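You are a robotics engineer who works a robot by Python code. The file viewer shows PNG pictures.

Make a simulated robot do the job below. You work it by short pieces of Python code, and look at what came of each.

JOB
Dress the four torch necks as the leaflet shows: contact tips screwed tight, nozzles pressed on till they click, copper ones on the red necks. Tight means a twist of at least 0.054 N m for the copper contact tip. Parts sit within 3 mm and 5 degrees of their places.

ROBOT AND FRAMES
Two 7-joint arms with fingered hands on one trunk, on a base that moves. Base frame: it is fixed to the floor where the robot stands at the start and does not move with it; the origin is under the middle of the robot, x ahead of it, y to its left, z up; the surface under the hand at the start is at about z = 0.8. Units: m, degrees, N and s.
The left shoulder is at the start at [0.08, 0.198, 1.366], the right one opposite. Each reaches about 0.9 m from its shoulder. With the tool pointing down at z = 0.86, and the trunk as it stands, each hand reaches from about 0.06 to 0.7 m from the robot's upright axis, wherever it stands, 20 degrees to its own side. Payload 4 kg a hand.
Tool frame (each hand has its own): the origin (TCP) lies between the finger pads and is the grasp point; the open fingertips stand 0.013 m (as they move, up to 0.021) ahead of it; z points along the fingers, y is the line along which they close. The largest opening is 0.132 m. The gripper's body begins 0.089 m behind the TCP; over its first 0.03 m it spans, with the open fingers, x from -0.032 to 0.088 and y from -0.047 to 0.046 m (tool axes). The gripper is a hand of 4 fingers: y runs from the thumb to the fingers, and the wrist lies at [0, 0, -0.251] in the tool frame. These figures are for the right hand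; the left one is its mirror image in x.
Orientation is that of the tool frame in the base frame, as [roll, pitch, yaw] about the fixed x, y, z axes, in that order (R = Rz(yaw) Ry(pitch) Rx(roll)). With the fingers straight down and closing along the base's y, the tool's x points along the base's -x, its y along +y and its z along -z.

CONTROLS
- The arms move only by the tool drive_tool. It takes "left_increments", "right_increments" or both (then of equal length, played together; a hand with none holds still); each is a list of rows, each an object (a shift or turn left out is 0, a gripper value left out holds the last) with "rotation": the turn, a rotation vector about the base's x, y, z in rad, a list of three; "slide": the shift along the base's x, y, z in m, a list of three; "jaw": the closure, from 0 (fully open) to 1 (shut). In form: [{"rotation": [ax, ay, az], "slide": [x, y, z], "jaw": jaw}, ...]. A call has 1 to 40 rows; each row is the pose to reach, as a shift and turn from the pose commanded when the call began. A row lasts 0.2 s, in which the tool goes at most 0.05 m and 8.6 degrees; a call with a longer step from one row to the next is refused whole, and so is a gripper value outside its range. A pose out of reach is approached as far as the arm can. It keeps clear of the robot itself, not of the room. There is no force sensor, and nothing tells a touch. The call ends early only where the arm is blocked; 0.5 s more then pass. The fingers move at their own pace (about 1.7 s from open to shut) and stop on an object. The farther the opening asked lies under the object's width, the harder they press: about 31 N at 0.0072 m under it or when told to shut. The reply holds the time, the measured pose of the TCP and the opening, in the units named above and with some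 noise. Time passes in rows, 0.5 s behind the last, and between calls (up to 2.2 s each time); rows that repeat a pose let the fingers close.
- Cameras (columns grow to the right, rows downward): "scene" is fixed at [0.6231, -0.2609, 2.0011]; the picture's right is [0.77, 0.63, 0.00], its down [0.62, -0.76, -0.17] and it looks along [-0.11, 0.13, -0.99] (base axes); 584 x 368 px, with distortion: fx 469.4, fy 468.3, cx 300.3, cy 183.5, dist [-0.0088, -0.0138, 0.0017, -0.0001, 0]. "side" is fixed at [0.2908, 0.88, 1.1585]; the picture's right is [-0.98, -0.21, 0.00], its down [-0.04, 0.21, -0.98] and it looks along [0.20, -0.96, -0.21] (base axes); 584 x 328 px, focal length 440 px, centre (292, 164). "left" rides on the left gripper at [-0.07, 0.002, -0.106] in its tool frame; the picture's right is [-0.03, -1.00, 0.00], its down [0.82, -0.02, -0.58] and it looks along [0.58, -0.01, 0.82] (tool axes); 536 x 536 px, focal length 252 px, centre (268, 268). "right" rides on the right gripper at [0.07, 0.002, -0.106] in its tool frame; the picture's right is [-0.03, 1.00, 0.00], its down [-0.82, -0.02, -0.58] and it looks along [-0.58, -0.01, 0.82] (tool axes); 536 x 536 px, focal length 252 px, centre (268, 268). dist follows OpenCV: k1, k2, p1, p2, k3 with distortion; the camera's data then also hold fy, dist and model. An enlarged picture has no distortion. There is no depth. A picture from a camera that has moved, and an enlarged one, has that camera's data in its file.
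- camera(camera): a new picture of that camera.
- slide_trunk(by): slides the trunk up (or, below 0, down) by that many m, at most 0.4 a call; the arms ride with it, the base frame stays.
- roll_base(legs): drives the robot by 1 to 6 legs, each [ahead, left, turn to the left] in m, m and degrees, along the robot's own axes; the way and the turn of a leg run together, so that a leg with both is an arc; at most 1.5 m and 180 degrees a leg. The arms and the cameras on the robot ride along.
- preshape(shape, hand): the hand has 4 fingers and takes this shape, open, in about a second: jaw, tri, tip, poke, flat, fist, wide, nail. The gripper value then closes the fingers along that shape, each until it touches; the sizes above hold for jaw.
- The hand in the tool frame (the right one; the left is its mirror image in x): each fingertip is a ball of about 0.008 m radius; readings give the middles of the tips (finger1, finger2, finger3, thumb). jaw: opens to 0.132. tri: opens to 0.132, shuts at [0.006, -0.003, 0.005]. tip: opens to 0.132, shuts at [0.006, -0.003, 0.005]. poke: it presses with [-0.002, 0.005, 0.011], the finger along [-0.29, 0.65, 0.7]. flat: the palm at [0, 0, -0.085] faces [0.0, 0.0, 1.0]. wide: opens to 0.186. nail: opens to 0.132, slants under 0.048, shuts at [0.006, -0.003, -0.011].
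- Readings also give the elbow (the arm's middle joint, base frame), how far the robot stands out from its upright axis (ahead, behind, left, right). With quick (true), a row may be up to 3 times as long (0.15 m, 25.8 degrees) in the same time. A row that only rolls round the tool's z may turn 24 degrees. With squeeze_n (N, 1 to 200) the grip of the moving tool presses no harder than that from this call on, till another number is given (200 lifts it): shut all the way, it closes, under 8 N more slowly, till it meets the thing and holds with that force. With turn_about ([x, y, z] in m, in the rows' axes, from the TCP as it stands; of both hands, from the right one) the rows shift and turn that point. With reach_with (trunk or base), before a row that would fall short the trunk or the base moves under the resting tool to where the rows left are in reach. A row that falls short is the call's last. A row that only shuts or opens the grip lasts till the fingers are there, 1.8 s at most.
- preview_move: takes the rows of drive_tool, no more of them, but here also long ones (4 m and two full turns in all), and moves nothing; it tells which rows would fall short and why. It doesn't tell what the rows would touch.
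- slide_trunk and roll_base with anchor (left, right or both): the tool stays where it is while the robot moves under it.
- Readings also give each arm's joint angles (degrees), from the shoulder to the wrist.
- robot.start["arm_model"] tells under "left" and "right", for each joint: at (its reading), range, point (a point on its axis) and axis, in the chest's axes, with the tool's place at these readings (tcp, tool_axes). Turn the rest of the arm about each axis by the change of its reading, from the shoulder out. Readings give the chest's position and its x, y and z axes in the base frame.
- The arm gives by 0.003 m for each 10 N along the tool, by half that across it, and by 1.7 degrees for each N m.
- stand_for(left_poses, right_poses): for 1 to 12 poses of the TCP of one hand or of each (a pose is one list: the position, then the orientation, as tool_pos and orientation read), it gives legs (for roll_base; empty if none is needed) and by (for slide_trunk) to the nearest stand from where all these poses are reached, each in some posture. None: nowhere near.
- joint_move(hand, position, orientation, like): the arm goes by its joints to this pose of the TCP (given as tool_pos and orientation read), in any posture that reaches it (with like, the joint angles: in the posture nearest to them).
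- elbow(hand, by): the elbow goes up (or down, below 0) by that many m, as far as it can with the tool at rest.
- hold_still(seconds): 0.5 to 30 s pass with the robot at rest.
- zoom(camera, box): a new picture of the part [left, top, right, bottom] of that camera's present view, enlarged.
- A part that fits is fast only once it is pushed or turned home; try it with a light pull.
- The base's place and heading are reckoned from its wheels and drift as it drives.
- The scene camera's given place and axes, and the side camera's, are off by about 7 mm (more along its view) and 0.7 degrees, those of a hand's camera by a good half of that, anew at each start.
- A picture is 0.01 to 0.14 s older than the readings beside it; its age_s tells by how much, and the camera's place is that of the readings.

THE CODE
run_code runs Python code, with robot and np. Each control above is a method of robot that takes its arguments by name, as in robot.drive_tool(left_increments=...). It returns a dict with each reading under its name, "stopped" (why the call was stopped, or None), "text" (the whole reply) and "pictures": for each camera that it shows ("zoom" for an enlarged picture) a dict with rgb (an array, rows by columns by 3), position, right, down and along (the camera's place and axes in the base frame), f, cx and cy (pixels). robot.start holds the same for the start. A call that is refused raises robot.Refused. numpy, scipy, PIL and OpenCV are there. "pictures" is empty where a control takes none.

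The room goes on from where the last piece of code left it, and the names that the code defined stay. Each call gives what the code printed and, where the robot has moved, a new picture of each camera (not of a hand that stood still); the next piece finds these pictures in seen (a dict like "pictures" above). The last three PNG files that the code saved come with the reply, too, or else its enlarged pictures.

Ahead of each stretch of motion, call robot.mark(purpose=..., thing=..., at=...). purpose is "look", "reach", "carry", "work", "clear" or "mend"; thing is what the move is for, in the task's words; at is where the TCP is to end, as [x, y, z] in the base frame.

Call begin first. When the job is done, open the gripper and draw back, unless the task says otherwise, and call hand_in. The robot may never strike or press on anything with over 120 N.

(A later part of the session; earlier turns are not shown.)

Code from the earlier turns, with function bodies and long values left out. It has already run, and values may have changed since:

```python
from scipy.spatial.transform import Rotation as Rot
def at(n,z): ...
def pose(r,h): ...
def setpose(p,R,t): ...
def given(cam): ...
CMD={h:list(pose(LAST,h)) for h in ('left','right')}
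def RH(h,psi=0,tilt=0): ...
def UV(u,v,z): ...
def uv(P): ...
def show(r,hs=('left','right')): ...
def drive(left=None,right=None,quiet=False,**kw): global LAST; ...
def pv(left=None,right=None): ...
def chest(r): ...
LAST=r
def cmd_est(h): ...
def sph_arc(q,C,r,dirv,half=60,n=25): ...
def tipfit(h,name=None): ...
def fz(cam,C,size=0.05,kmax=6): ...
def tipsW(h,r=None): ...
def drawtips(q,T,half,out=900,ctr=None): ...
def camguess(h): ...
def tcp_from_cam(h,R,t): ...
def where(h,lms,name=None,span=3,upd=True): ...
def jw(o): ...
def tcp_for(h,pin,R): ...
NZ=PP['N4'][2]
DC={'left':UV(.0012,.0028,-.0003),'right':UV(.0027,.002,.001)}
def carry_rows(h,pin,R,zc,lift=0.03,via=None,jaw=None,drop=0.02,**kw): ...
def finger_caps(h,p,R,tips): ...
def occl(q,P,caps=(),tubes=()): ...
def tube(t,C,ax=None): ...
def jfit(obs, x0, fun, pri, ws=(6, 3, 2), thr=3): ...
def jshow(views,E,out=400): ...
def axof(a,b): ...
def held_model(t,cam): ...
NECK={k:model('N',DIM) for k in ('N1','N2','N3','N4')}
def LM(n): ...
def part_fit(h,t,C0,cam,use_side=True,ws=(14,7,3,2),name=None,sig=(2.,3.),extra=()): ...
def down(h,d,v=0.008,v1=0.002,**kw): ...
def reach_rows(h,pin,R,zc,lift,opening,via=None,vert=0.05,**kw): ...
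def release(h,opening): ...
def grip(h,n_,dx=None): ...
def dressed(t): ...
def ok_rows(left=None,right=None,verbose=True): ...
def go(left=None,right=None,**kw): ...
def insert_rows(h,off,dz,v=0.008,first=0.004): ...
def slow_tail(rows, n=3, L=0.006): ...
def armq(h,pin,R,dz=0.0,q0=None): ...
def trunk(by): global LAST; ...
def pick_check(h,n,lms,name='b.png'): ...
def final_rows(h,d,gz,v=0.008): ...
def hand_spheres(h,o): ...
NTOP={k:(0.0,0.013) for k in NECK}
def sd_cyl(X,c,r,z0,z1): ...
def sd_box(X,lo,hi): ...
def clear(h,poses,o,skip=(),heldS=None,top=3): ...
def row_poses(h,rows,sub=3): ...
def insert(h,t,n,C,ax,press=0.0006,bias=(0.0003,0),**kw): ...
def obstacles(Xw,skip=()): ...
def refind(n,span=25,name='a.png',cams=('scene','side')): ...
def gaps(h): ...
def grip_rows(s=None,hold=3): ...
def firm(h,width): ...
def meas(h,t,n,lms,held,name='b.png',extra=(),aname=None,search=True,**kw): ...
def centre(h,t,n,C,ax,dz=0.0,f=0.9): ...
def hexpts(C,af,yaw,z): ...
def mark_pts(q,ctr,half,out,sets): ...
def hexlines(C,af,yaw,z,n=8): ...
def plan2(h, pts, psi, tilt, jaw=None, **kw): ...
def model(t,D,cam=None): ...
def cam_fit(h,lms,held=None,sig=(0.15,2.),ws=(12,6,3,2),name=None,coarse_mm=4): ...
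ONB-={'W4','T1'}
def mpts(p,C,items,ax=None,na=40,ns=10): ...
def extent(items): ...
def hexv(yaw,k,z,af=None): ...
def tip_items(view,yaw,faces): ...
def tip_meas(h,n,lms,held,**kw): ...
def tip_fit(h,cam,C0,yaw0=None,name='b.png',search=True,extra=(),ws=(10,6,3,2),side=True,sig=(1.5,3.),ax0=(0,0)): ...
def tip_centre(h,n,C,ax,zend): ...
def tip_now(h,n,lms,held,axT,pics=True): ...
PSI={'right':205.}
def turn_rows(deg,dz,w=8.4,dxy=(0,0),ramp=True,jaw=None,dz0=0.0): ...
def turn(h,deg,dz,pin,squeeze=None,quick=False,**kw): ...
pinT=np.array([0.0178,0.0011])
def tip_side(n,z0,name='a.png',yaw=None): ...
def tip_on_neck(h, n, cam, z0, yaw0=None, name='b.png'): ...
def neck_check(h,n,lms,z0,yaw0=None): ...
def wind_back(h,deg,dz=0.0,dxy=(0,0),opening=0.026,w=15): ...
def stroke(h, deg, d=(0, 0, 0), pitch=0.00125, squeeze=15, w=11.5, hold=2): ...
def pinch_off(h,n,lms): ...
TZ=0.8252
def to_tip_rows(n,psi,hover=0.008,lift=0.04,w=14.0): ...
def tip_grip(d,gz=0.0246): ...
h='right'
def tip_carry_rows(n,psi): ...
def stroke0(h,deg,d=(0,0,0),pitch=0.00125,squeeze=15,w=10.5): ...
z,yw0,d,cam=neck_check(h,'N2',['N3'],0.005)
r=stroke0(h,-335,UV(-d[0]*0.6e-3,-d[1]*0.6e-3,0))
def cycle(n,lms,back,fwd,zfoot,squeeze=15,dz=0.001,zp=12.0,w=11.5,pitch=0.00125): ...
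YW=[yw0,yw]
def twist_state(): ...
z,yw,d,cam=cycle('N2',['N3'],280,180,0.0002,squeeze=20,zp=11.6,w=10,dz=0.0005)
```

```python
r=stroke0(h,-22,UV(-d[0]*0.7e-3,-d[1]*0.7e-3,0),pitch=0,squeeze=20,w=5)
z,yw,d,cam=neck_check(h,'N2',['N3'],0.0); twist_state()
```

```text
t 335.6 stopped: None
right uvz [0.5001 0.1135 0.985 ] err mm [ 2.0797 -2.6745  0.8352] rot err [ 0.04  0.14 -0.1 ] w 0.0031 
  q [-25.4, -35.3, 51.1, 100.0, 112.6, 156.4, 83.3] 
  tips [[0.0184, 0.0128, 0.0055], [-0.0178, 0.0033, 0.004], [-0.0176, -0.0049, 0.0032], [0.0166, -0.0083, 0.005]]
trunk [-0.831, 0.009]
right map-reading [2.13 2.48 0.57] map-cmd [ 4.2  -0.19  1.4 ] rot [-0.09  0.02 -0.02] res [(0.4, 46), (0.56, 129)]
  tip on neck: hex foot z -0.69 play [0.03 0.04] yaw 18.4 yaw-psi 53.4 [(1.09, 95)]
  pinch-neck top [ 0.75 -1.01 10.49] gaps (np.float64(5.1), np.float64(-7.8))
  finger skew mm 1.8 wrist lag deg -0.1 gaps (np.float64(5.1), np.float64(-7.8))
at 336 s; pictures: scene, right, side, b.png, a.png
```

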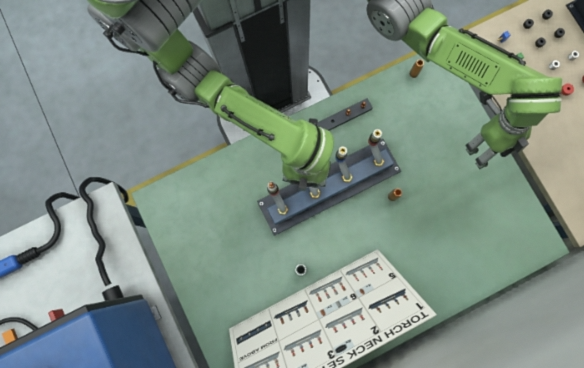

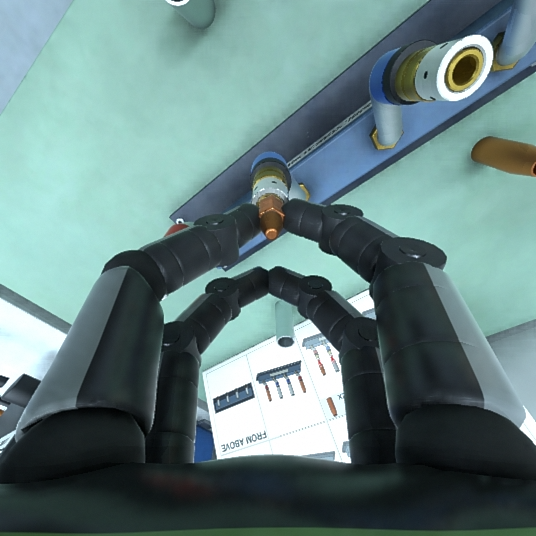

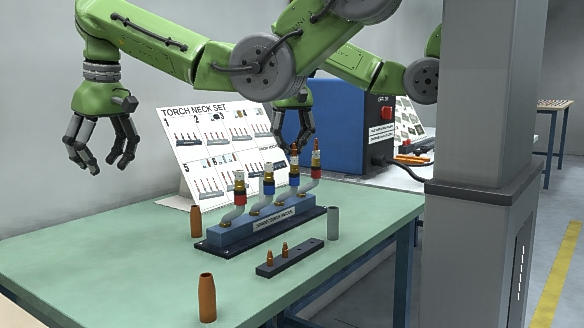

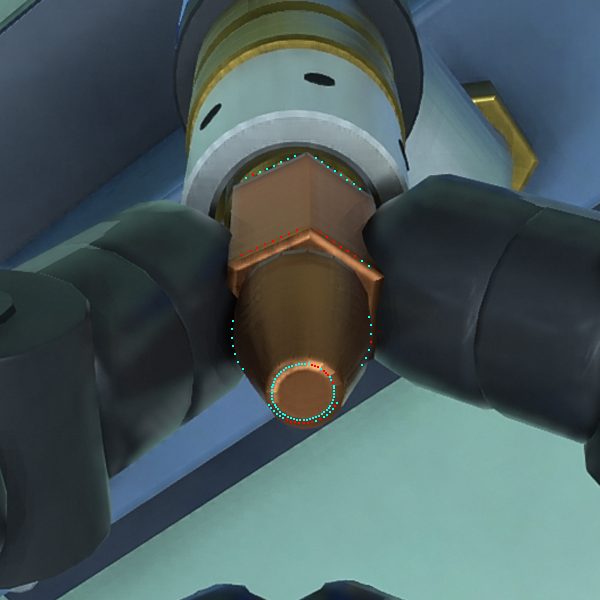

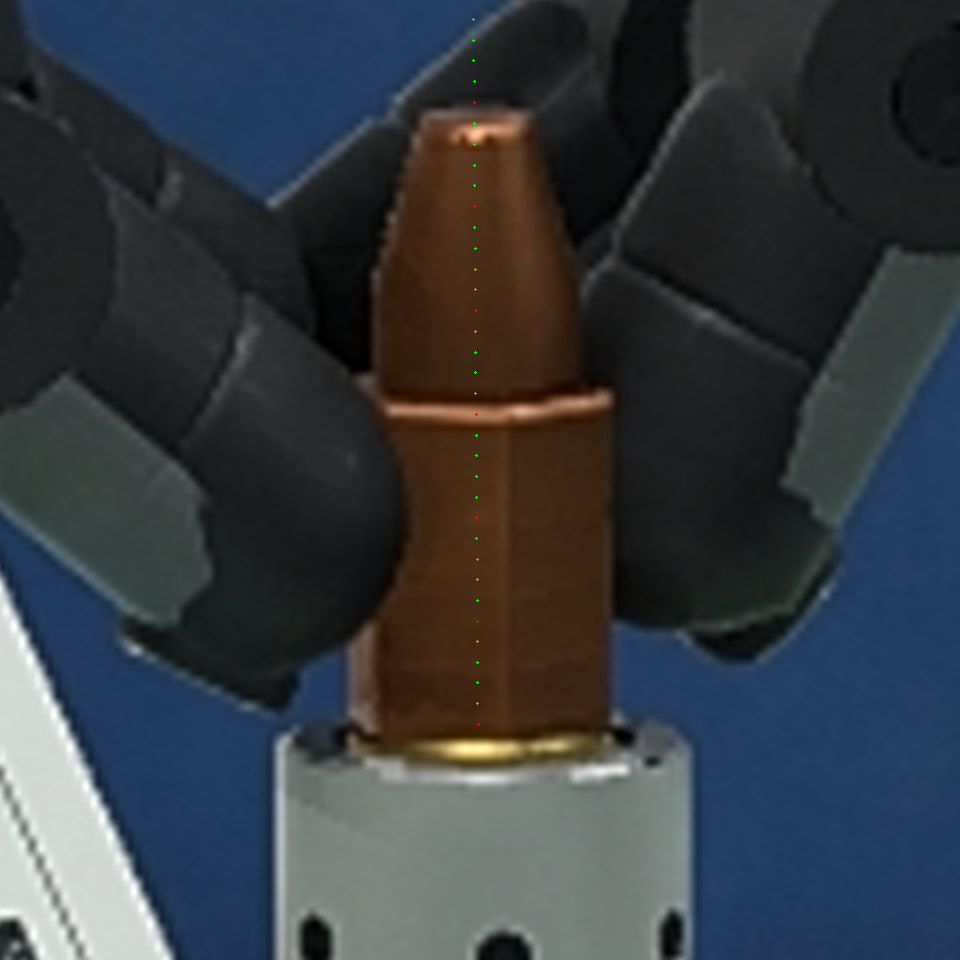

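```python
wind_back(h,33,dz=0.0008,w=9,opening=0.022)
d,cam=pinch_off(h,'N2',['N3']); q=tip_side('N2',0,'c.png')
r=stroke(h,-30,UV(-d[0]*0.9e-3,-d[1]*0.9e-3,0),squeeze=20,w=5,pitch=0,hold=3)
z,yw,d,cam=neck_check(h,'N2',['N3'],0.0); twist_state()
```

```text
t 338.1 stopped: None
right uvz [0.5017 0.1249 0.9853] err mm [-0.1412 -0.6614  0.3352] rot err [ 0.09 -0.04  0.2 ] w 0.0213 
  q [-27.1, -37.4, 56.6, 94.8, 117.3, 151.2, 56.2] 
  tips [[0.0181, 0.0189, 0.0051], [-0.0181, 0.0191, 0.0048], [-0.0177, -0.0187, 0.0054], [0.0199, -0.0201, 0.0045]]
trunk [-0.831, 0.009]
right map-reading [2.46 2.85 0.3 ] map-cmd [2.32 2.19 0.63] rot [ 0.02 -0.06  0.1 ] res [(0.54, 37), (0.6, 128)]
  pinch-neck top [-1.15  1.35 10.53] gaps (np.float64(23.0), np.float64(21.8))
t 342.0 stopped: None
right uvz [0.4981 0.1169 0.9833] err mm [-1.5136  1.1751 -1.6648] rot err [0.17 0.11 0.1 ] w 0.0022 
  q [-25.7, -36.1, 52.1, 99.0, 115.0, 154.0, 82.5] 
  tips [[0.0185, 0.0109, 0.0055], [-0.0178, 0.005, 0.0042], [-0.0178, -0.0054, 0.0042], [0.0194, -0.0079, 0.0039]]
trunk [-0.834, 0.006]
right map-reading [1.2  1.92 2.29] map-cmd [-0.31  3.1   0.63] rot [-0.16  0.1  -0.13] res [(0.37, 44), (0.56, 127)]
  tip on neck: hex foot z -0.83 play [-0. -0.] yaw 26.7 yaw-psi 58.7 [(0.97, 84)]
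  pinch-neck top [-2.79  0.99 10.53] gaps (np.float64(2.8), np.float64(-5.6))
  finger skew mm -0.9 wrist lag deg 0.1 gaps (np.float64(2.8), np.float64(-5.6))
at 342 s; pictures: scene, right, side, c.png, b.png, a.png
```

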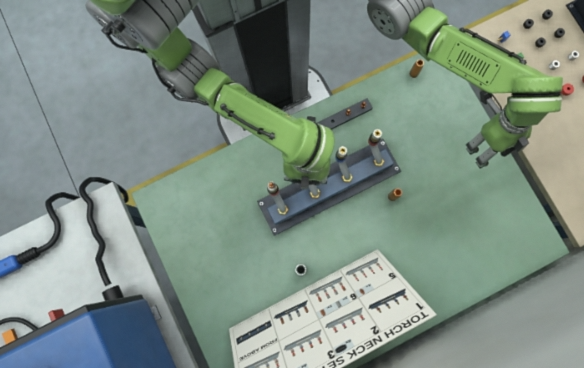

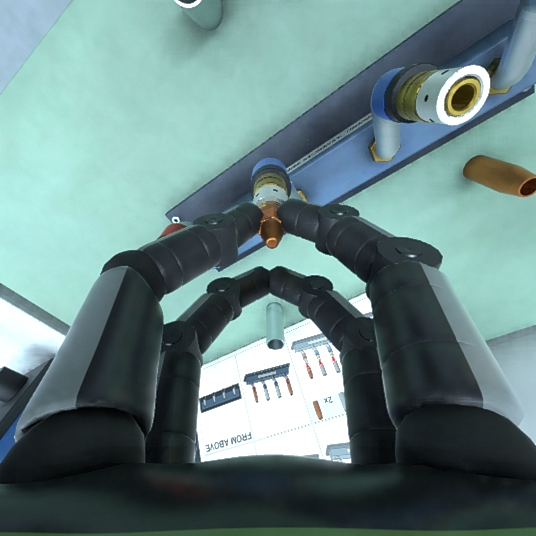

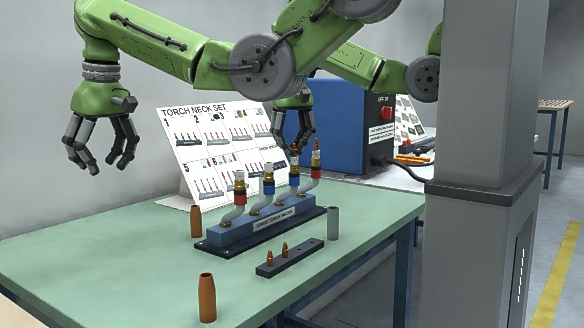

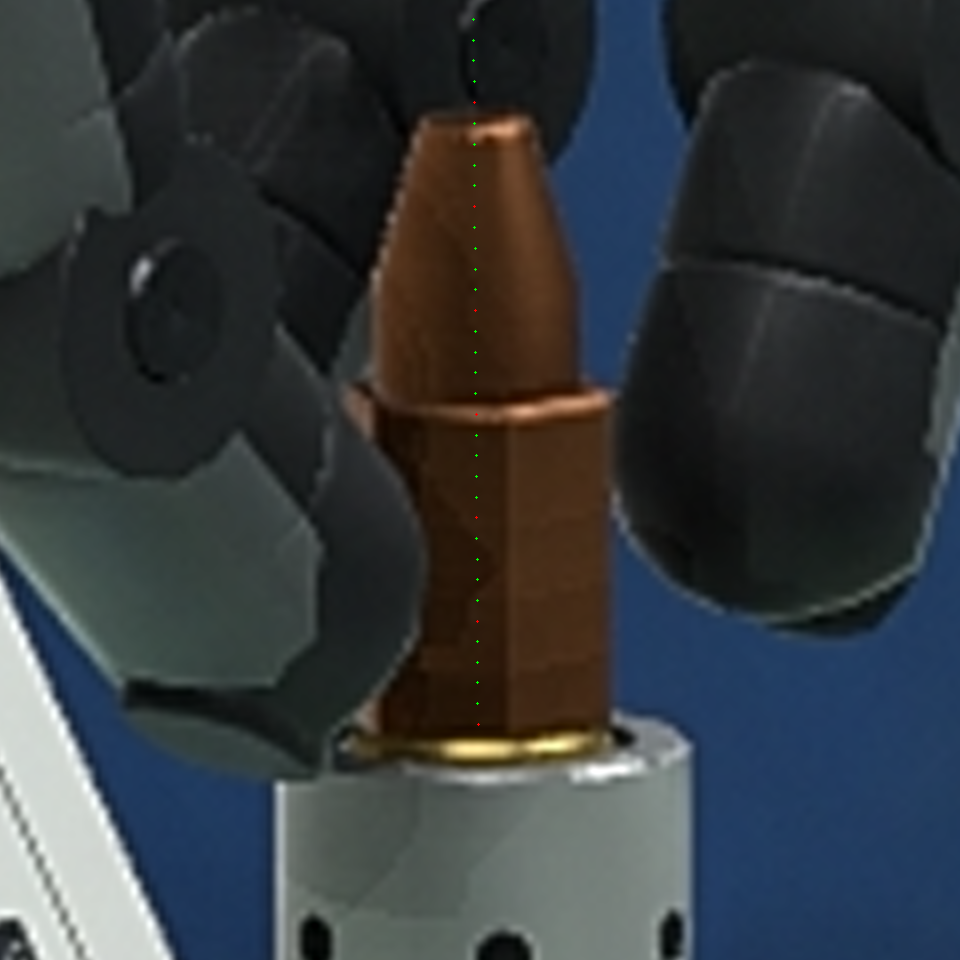

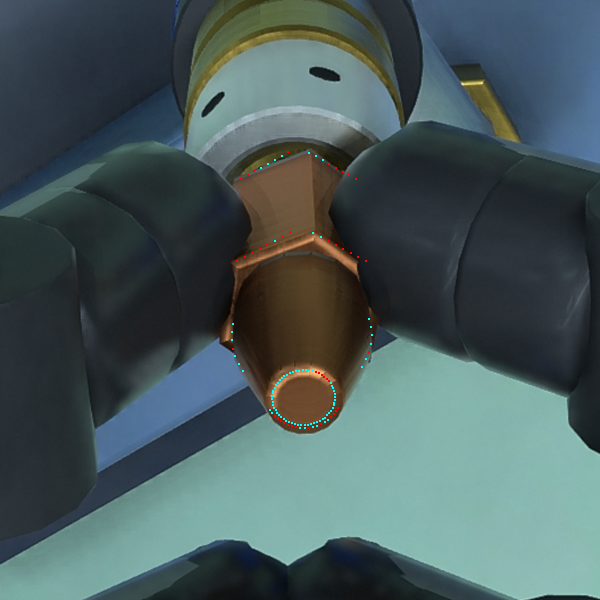

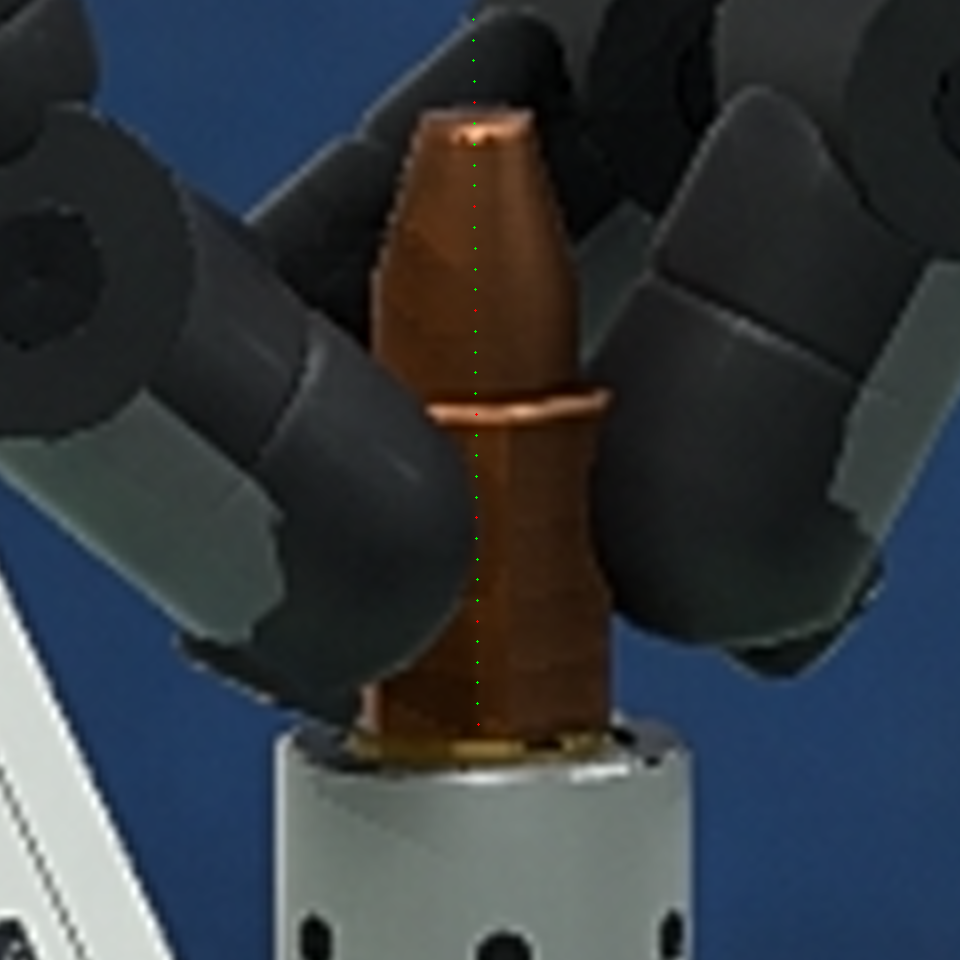

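```python
wind_back(h,29,dz=0.0005,w=9,opening=0.022)
d,cam=pinch_off(h,'N2',['N3'])
r=stroke(h,-20,UV(-d[0]*0.9e-3,-d[1]*0.9e-3,0),squeeze=200,w=5,pitch=0,hold=3)
z,yw,d,cam=neck_check(h,'N2',['N3'],0.0); twist_state()
```

```text
t 344.8 stopped: None
right uvz [0.503  0.125  0.9858] err mm [0.1526 0.914  0.3352] rot err [-0.05 -0.09  0.2 ] w 0.0229 
  q [-27.0, -38.1, 57.7, 93.9, 118.1, 150.0, 58.1] 
  tips [[0.0182, 0.0188, 0.0048], [-0.0176, 0.019, 0.0051], [-0.018, -0.0192, 0.0055], [0.0182, -0.0192, 0.0053]]
trunk [-0.834, 0.006]
right map-reading [1.15 1.75 1.27] map-cmd [1.3  2.67 1.6 ] rot [-0.01 -0.05  0.01] res [(0.33, 46), (0.54, 124)]
  pinch-neck top [-1.13  0.57 11.95] gaps (np.float64(22.0), np.float64(22.2))
t 348.1 stopped: None
right uvz [0.5016 0.1184 0.986 ] err mm [-0.4755  0.7863  0.5352] rot err [-0.   0.   0.2] w 0.0072 
  q [-25.7, -36.1, 53.1, 97.8, 115.6, 153.1, 74.1] 
  tips [[0.0185, 0.0111, 0.0037], [-0.0183, 0.0038, 0.0042], [-0.0181, -0.0045, 0.005], [0.0156, -0.0089, 0.0024]]
trunk [-0.834, 0.006]
right map-reading [ 0.29  2.29 -0.29] map-cmd [-0.18  3.07  0.25] rot [-0.02 -0.   -0.05] res [(1.04, 27), (0.42, 130)]
  tip on neck: hex foot z -3.34 play [-0.  0.] yaw 24.7 yaw-psi 47.7 [(1.31, 76)]
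  pinch-neck top [-1.63  0.45 10.63] gaps (np.float64(4.0), np.float64(-7.7))
  finger skew mm 2.9 wrist lag deg 0.2 gaps (np.float64(4.0), np.float64(-7.7))
at 348 s; pictures: scene, right, side, b.png, a.png
```

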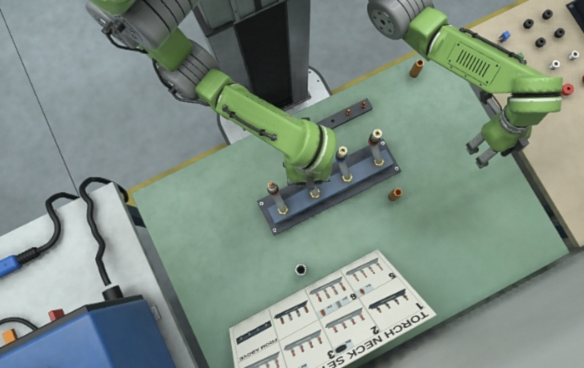

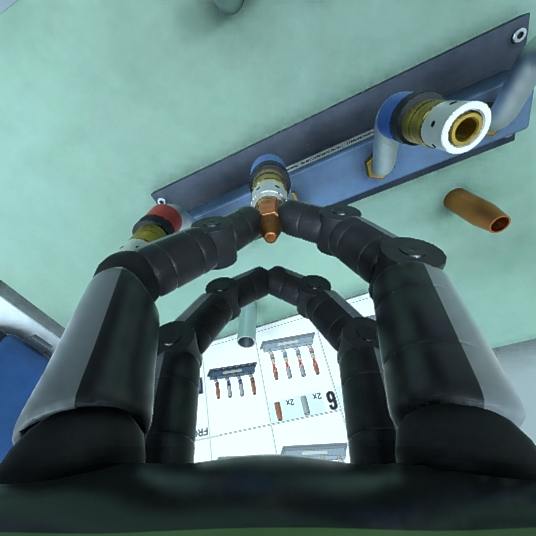

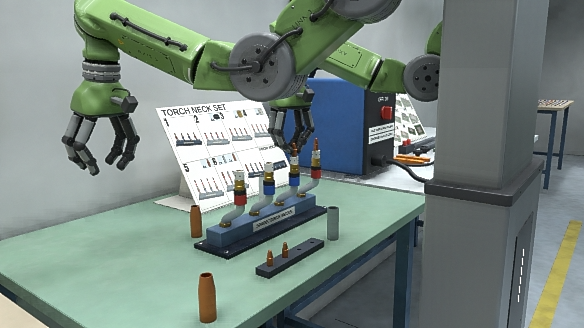

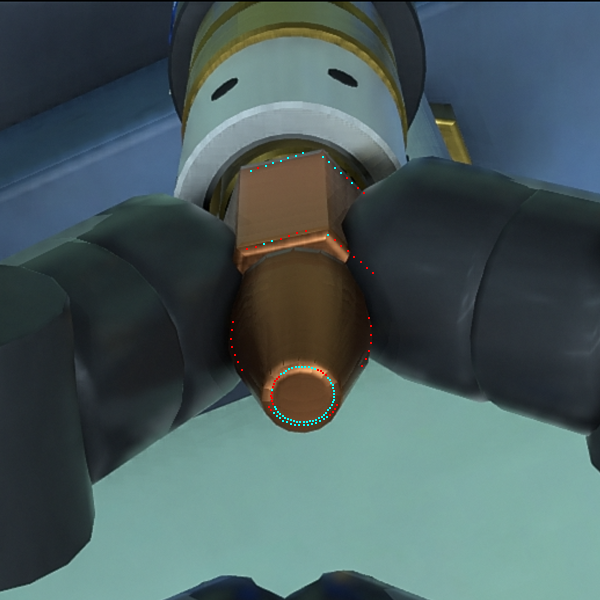

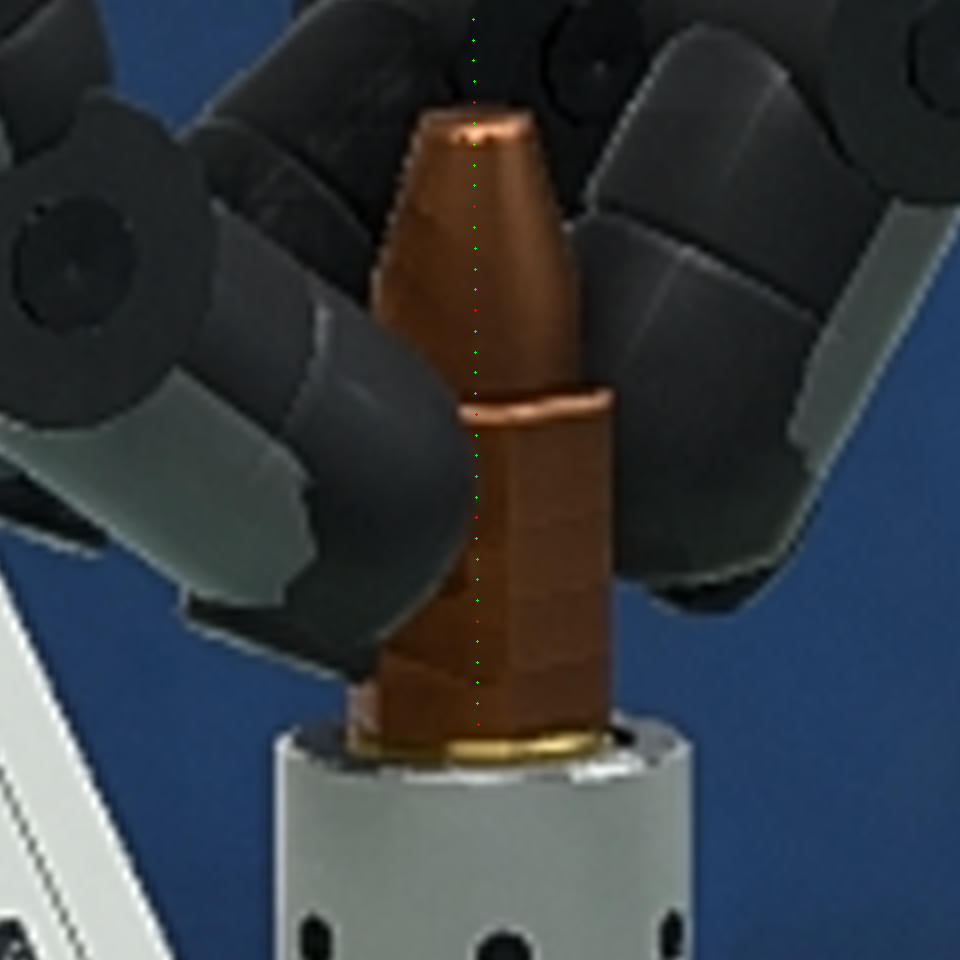

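```python
NTOP['N2']=(0.0295,0.0064); NECK['N2']=dressed('T')
print(uv(CMD['left'][0]), LAST['left_joint angles'])
def pv(left=None,right=None):
    a={}; n=max(len(left or []),len(right or []))
    for h_,rows in (('left',left),('right',right)):
        if rows: a[h_+'_increments']=rows+[dict(rows[-1])]*(n-len(rows))
    return robot.preview_move(**a)['text'].split('\n')[0][:330]
for n in ('T3','T4'):
    rows=to_tip_rows(n,250); print(n,len(rows),pv(right=rows))
for psi in (-60,0,60,120,180):
  for tilt in (0,-15,15):
    R=RH('left',psi,tilt); g=tcp_for('left',at('C2',0.862),R)-DC['left']; p0=CMD['left'][0]
    rows=plan2('left',[np.r_[g[:2],0.93],g],(0,psi),(10,tilt),rs=(0,0.7),v=0.04,w=8)
    print(psi,tilt,len(rows),pv(left=rows[:40]))
```

```text
[0.64 0.5  1.  ] [17.4, -23.3, 62.1, 73.6, 136.3, 129.7, 26.6]
T3 29 every row is in reach
T4 29 right hand would fall short: row 23, 25, 26, 27, 28, 29 (row 23: the arm would meet the other arm; short by 0.004 m and 0.0 degrees; another posture of the arm reaches the last pose; with reach_with the robot looks for a place from which the rows are in reach)
-60 0 13 left hand would fall short: row 10, 11, 12, 13 (row 10: the arm would meet the robot's body; short by 0.024 m and 0.0 degrees; no clear posture reaches the last pose from here; it does with the base 0.1 m ahead and 0.0 to the left; it does with the tool turned by [-10.0, -12.0, 0.0] degrees about the base axes; with reach_with t
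-60 -15 13 left hand would fall short: row 9, 10, 11, 12, 13 (row 9: the arm would meet the robot's body; short by 0.036 m and 8.0 degrees; no clear posture reaches the last pose from here; it does with the base 0.071 m ahead and 0.071 to the left; it does with the tool turned by [-12.0, 9.0, 3.0] degrees about the base axes; with reach_wi
-60 15 13 every row is in reach
0 0 11 left hand would fall short: row 9, 10, 11 (row 9: the arm would meet the robot's body; short by 0.033 m and 0.0 degrees; no clear posture reaches the last pose from here; it does with the base 0.1 m ahead and 0.0 to the left; it does with the tool turned by [-6.0, -14.0, 0.0] degrees about the base axes; with reach_with the robo
0 -15 11 every row is in reach
0 15 11 left hand would fall short: row 7, 8, 9, 10, 11 (row 7: the arm would meet the robot's body; short by 0.036 m and 1.0 degrees; another posture of the arm reaches the last pose; with reach_with the robot looks for a place from which the rows are in reach)
60 0 13 every row is in reach
60 -15 13 left hand would fall short: row 9, 10 (row 9: the arm would meet the robot's body; short by 0.023 m and 5.0 degrees; another posture of the arm reaches the last pose; with reach_with the robot looks for a place from which the rows are in reach)
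60 15 13 left hand would fall short: row 9, 10, 11, 12, 13 (row 9: the arm would meet the robot's body; short by 0.036 m and 7.0 degrees; no clear posture reaches the last pose from here; it does with the base 0.1 m ahead and 0.0 to the left; it does with the tool turned by [-2.0, -15.0, -3.0] degrees about the base axes; with reach_with
120 0 20 every row is in reach
120 -15 20 every row is in reach
120 15 20 left hand would fall short: row 17, 18, 19, 20 (row 17: the arm would meet the robot's body; short by 0.026 m and 0.0 degrees; no clear posture reaches the last pose from here; it does with the base 0.1 m ahead and 0.0 to the left; it does with the tool turned by [-1.0, 14.0, 4.0] degrees about the base axes; with reach_with the
180 0 27 left hand would fall short: row 24, 25, 26, 27 (row 24: the arm would meet the robot's body; short by 0.037 m and 1.0 degrees; another posture of the arm reaches the last pose; with reach_with the robot looks for a place from which the rows are in reach)
180 -15 27 every row is in reach
180 15 27 left hand would fall short: row 23, 24 (row 23: the arm would meet the robot's body; short by 0.016 m and 7.0 degrees; another posture of the arm reaches the last pose; with reach_with the robot looks for a place from which the rows are in reach)
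at 348 s; pictures: scene, side
```

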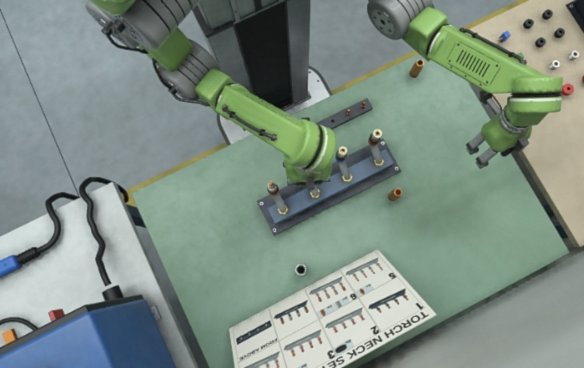

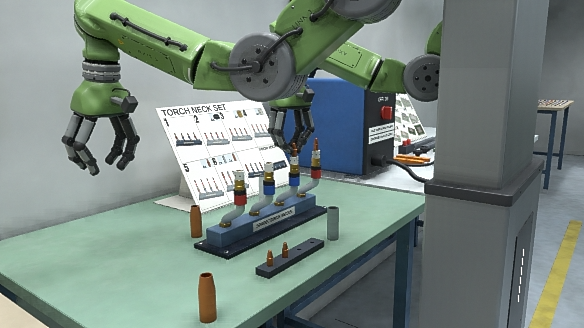

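```python
for P in ((0.60,0.60),(0.56,0.66),(0.52,0.70),(0.48,0.72)):
    lr=plan2('left',[UV(P[0],P[1],1.0)],(0,40),(10,5),v=0.015,w=4,v0=0.004,v1=0.002,acc=0.002)
    print(P,len(lr),pv(left=lr,right=to_tip_rows('T4',250)))
```

```text
(0.6, 0.6) 14 every row is in reach
(0.56, 0.66) 17 every row is in reach
(0.52, 0.7) 21 every row is in reach
(0.48, 0.72) 24 every row is in reach
at 348 s; pictures: scene, side
```

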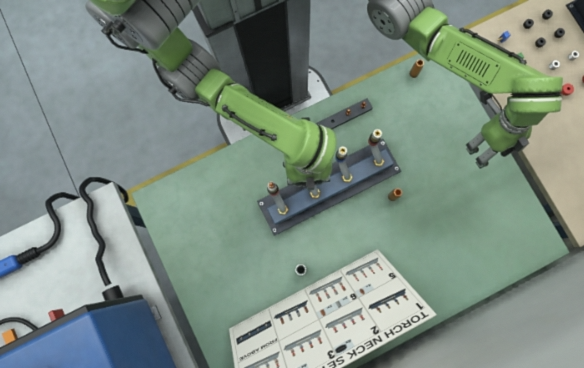

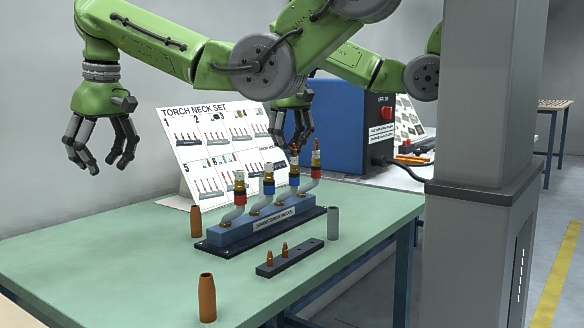

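```python
robot.mark(purpose='clear',thing='contact tip on the first blue neck',at=[float(x) for x in CMD['right'][0]])
release('right',0.026)
rows=to_tip_rows('T3',268)
lr=plan2('left',[UV(0.54,0.68,1.0)],(0,60),(10,5),v=0.015,w=4,v0=0.004,v1=0.002,acc=0.002)
c=clear('right',row_poses('right',rows)[12:],0.026,skip=('T3',),top=5); print(len(rows),len(lr),c)
assert c[0][1]>=5
robot.mark(purpose='reach',thing='third contact tip',at=[float(x) for x in tcp_for('right',at('T3',TZ),RH('right',268))])
r=go(left=lr,right=rows,quick=True,squeeze_n=8); PSI['right']=268; PSI['left']=60
cam,d=pick_check('right','T3',['T4'])
```

```text
30 21 [('rack', 10, 77), ('N2', 27, 3), ('T4', 34, 72), ('N4', 35, 65), ('N3', 54, 65)]
t 356.3 stopped: None
left uvz [0.5417 0.6816 1.0009] err mm [1.666  1.5732 0.9   ] rot err [-0.39  0.21 -0.12] w 0.0352 
  q [44.1, -17.6, 62.2, 68.1, 126.0, 138.4, 52.5] 
  tips [[-0.0178, 0.0249, 0.0051], [0.0186, 0.0246, 0.0045], [0.0184, -0.0248, 0.0046], [-0.0182, -0.025, 0.0049]]
right uvz [0.3756 0.2866 0.8357] err mm [ 1.0296  1.4361 -1.1   ] rot err [-0.   -0.22 -0.  ] w 0.0254 
  q [-66.7, -34.2, 60.2, 59.5, 147.9, 102.9, -143.4] 
  tips [[0.0177, 0.0217, 0.0052], [-0.0177, 0.0212, 0.005], [-0.0177, -0.0216, 0.0049], [0.0181, -0.02, 0.0052]]
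trunk [-0.834, 0.006]
right map-reading [0.72 2.   1.98] map-cmd [1.75 3.44 0.88] rot [ 0.07  0.   -0.05] res [(0.99, 61), (1.06, 74)]
pinch - part foot (mm) [-0.1482  0.356  31.3272]
at 356 s; pictures: scene, right, left, side, b.png
```

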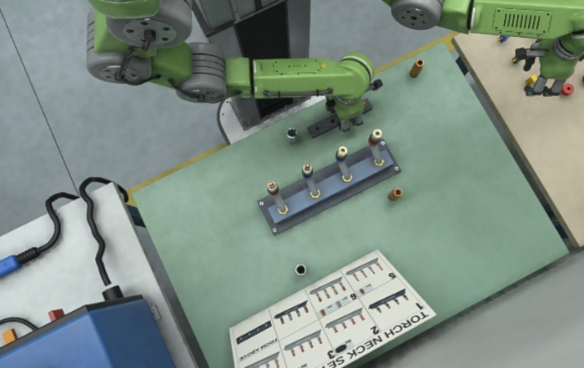

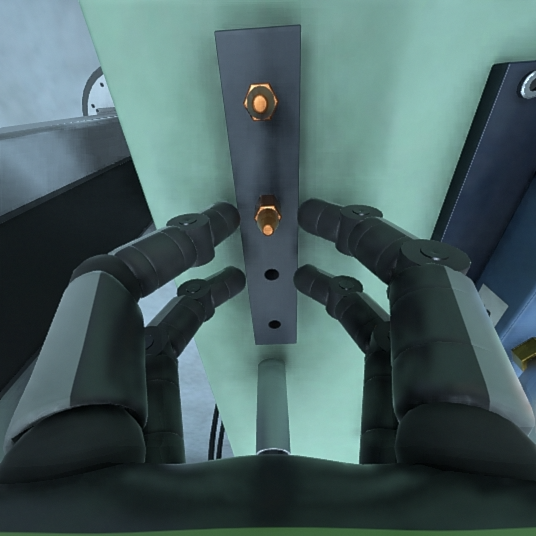

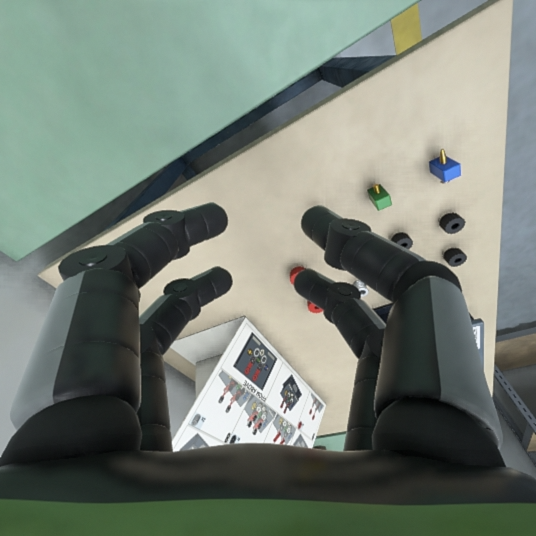

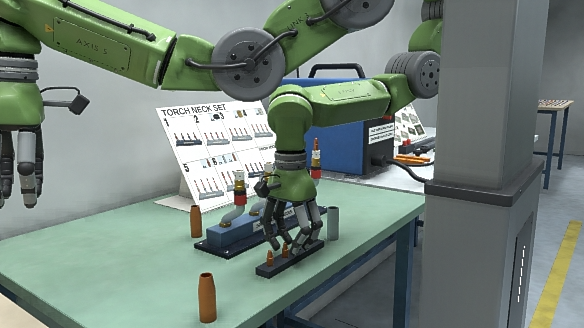

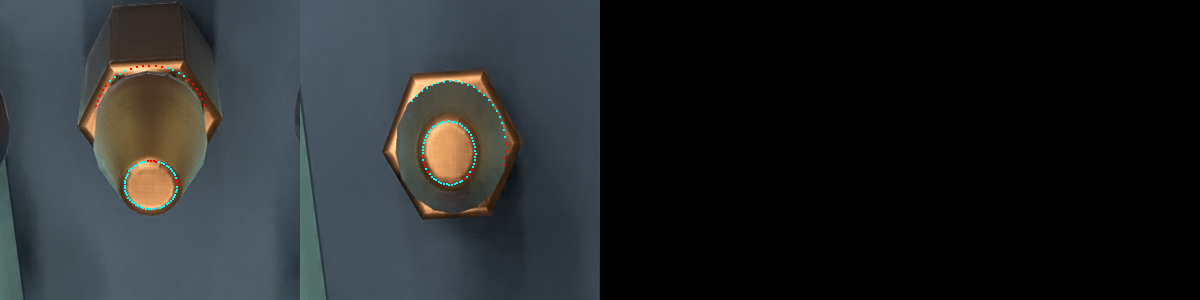

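```python
r=tip_grip(d)
rows=tip_carry_rows('N3',238)
c=clear(h,row_poses(h,rows),0.008,skip=('T3','rack'),heldS=np.array([[0.018,0,0.02,0.005]]),top=5); print(len(rows),c)
assert c[0][1]>=3
robot.mark(purpose='carry',thing='third contact tip',at=[float(x) for x in tcp_for(h,at('N3',NZ+0.015),RH(h,238))])
r=go(right=rows); PSI[h]=238; ONB.discard('T3')
C,ax,yaw,held,cam=tip_meas(h,'N3',['N4'],np.array([0.018,0.0005,-0.0155]))
```

```text
t 358.5 stopped: None
right uvz [0.3739 0.2865 0.8294] err mm [-0.1651  1.7352 -0.6728] rot err [-0.   -0.22 -0.  ] w 0.0041 
  q [-66.8, -33.6, 59.1, 59.0, 148.4, 101.6, -142.7] 
  tips [[0.0182, 0.0122, 0.0054], [-0.0176, 0.0061, 0.0047], [-0.0178, -0.0051, 0.0048], [0.0183, -0.0101, 0.0051]]
trunk [-0.834, 0.006]
right gaps 6.3 -4.8
16 [('N3', 6, 47), ('N2', 31, 47), ('T4', 32, 0), ('N4', 39, 9), ('bar', 70, 0)]
t 362.0 stopped: None
right uvz [0.4753 0.2009 0.9978] err mm [-0.2753  0.7113 -1.8783] rot err [-0.28  0.06  0.3 ] w 0.0041 
  q [-42.4, -49.9, 86.0, 70.2, 129.1, 135.3, -156.6] 
  tips [[0.0182, 0.0122, 0.0054], [-0.0176, 0.0061, 0.0047], [-0.0178, -0.0051, 0.0048], [0.0183, -0.0101, 0.0051]]
trunk [-0.834, 0.006]
right map-reading [1.3  2.63 2.58] map-cmd [1.03 3.34 0.71] rot [-0.03 -0.05  0.08] res [(0.5, 57), (0.23, 80)]
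tip: tilt u,v [-0.39  1.07] yaw 26.2 in tool [ 18.39   0.86 -14.86] res [(0.71, 114), (0.23, 62)] [(np.float32(11.5), 26), (np.float32(11.4), 24), (np.float32(11.3), 38), (np.float32(10.9), 41)]
  thread end-neck [-0.17 -0.2   7.61] hex foot-neck [-0.22 -0.05 15.6 ]
at 362 s; pictures: scene, right, side, b.png
```

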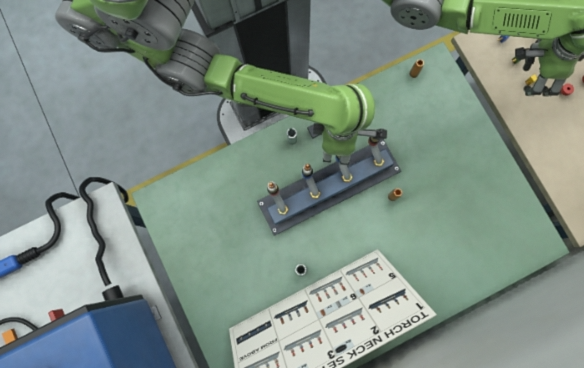

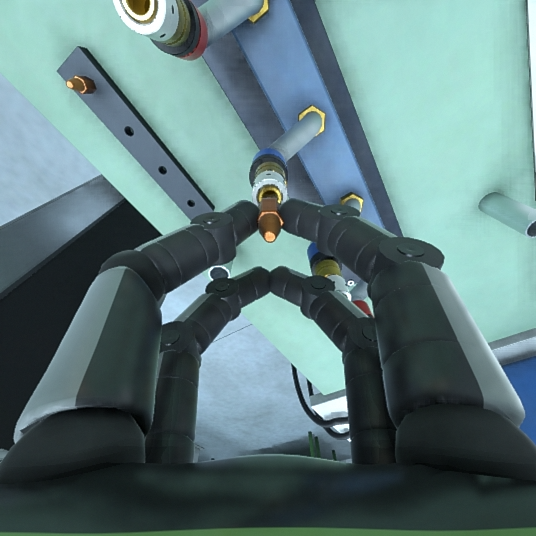

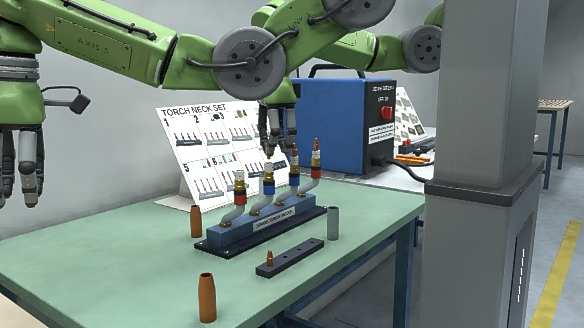

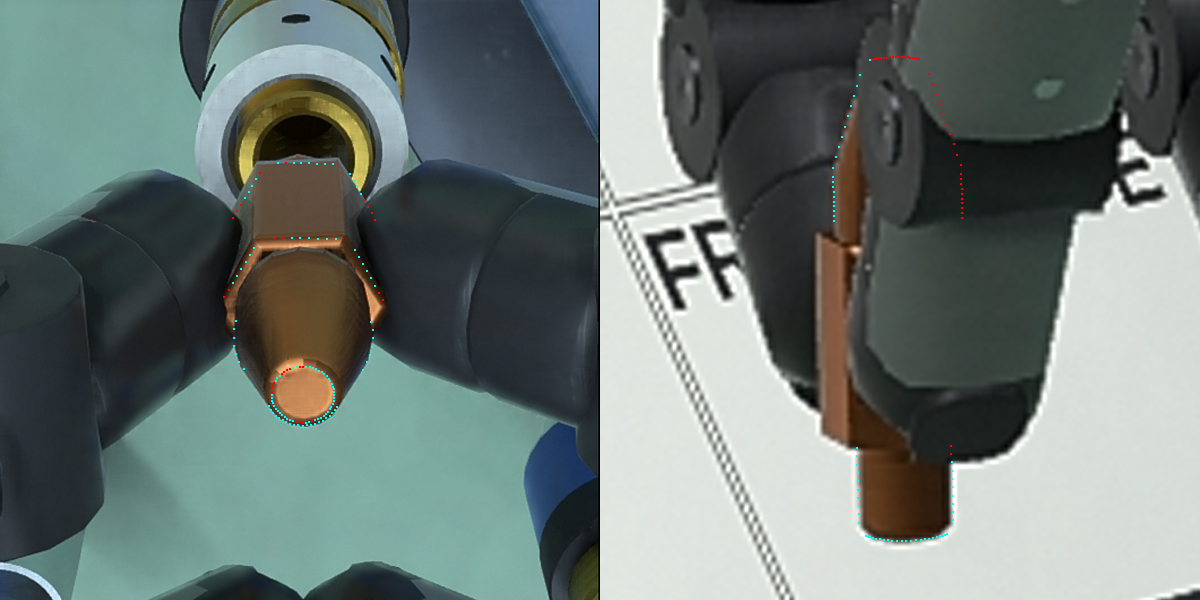

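```python
axT=cam[1].T@ax
r=tip_centre(h,'N3',C,ax,0.0022)
C,ax,cam=tip_now(h,'N3',['N4'],held,axT)
```

```text
t 363.3 stopped: None
right uvz [0.4757 0.2003 0.9947] err mm [-0.0608 -0.0829  0.4278] rot err [-0.28  0.06  0.3 ] w 0.0041 
  q [-42.3, -49.7, 85.1, 70.4, 129.7, 134.5, -156.1] 
  tips [[0.0182, 0.0122, 0.0054], [-0.0176, 0.0061, 0.0047], [-0.0178, -0.0051, 0.0048], [0.0183, -0.0101, 0.0051]]
trunk [-0.834, 0.006]
right map-reading [1.7  1.9  1.78] map-cmd [1.64 1.81 2.2 ] rot [-0.   -0.07  0.01] res [(0.62, 45), (0.21, 67)]
  if unslipped: thread end-neck [ 0.59 -1.49  3.71] hex foot [ 0.54 -1.35 11.71] gaps (np.float64(6.3), np.float64(-4.8))
at 363 s; pictures: scene, right, side, b.png
```

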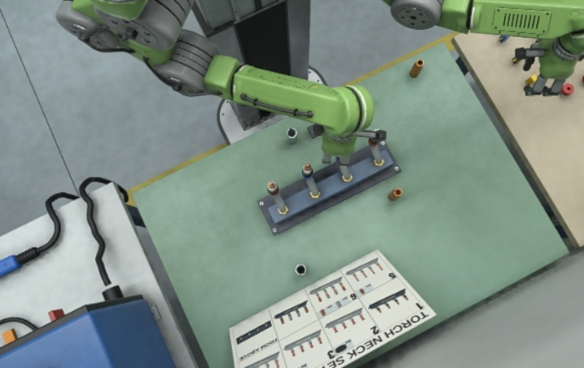

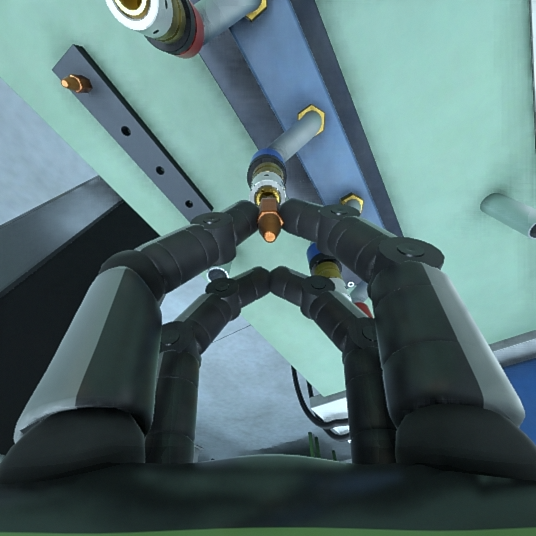

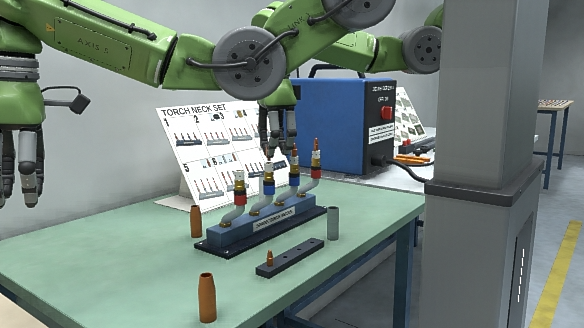

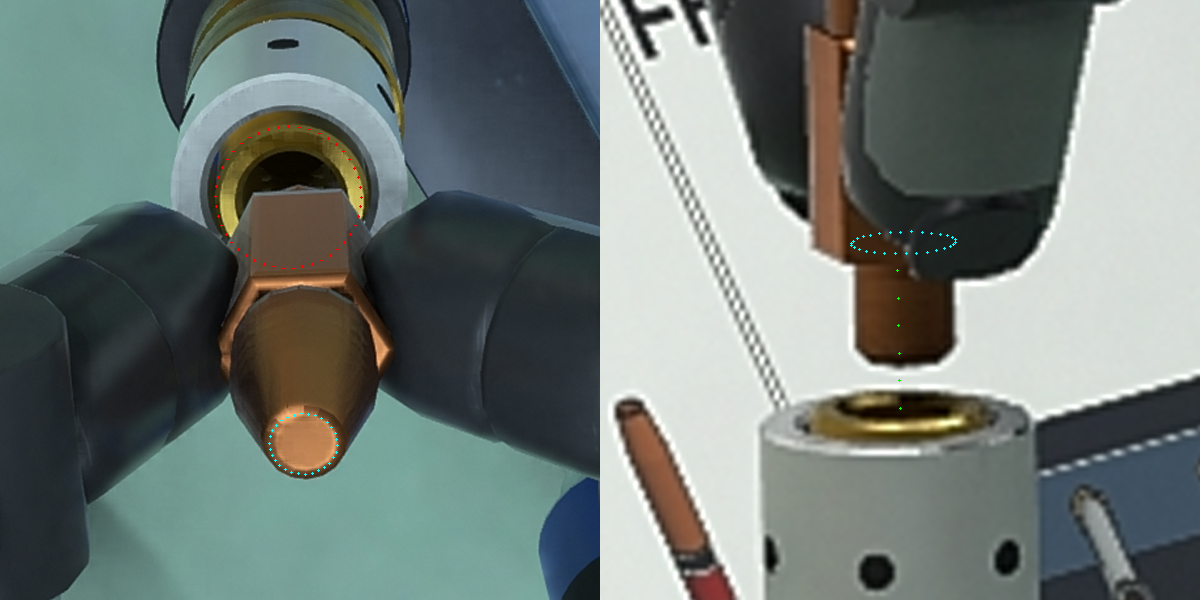

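```python
s=UV(-0.00045,0.0011,0); rows=[{'slide':[s[0]*a,s[1]*a,-z*1e-3]} for a,z in ((0.5,0.3),(0.9,0.9),(1,1.7),(1,2.6),(1,3.6),(1,4.7),(1,5.8),(1,6.7),(1,7.3))]
r=go(right=rows)
C,ax,cam=tip_now(h,'N3',['N4'],held,axT)
```

```text
t 365.3 stopped: None
right uvz [0.4755 0.2014 0.9895] err mm [ 0.2022 -0.0582  2.5278] rot err [-0.31 -0.08  0.2 ] w 0.0039 
  q [-42.5, -49.1, 83.7, 70.7, 130.5, 133.3, -155.0] 
  tips [[0.0176, 0.0116, 0.0058], [-0.0176, 0.0061, 0.0047], [-0.0178, -0.0051, 0.0048], [0.0183, -0.0101, 0.0051]]
trunk [-0.834, 0.006]
right map-reading [1.3  2.09 0.63] map-cmd [1.5  2.03 3.16] rot [ 0.01 -0.07 -0.  ] res [(0.51, 44), (0.21, 63)]
  if unslipped: thread end-neck [ 0.07 -0.17 -2.6 ] hex foot [ 0.   -0.04  5.39] gaps (np.float64(5.7), np.float64(-4.8))
at 365 s; pictures: scene, right, side, b.png
```

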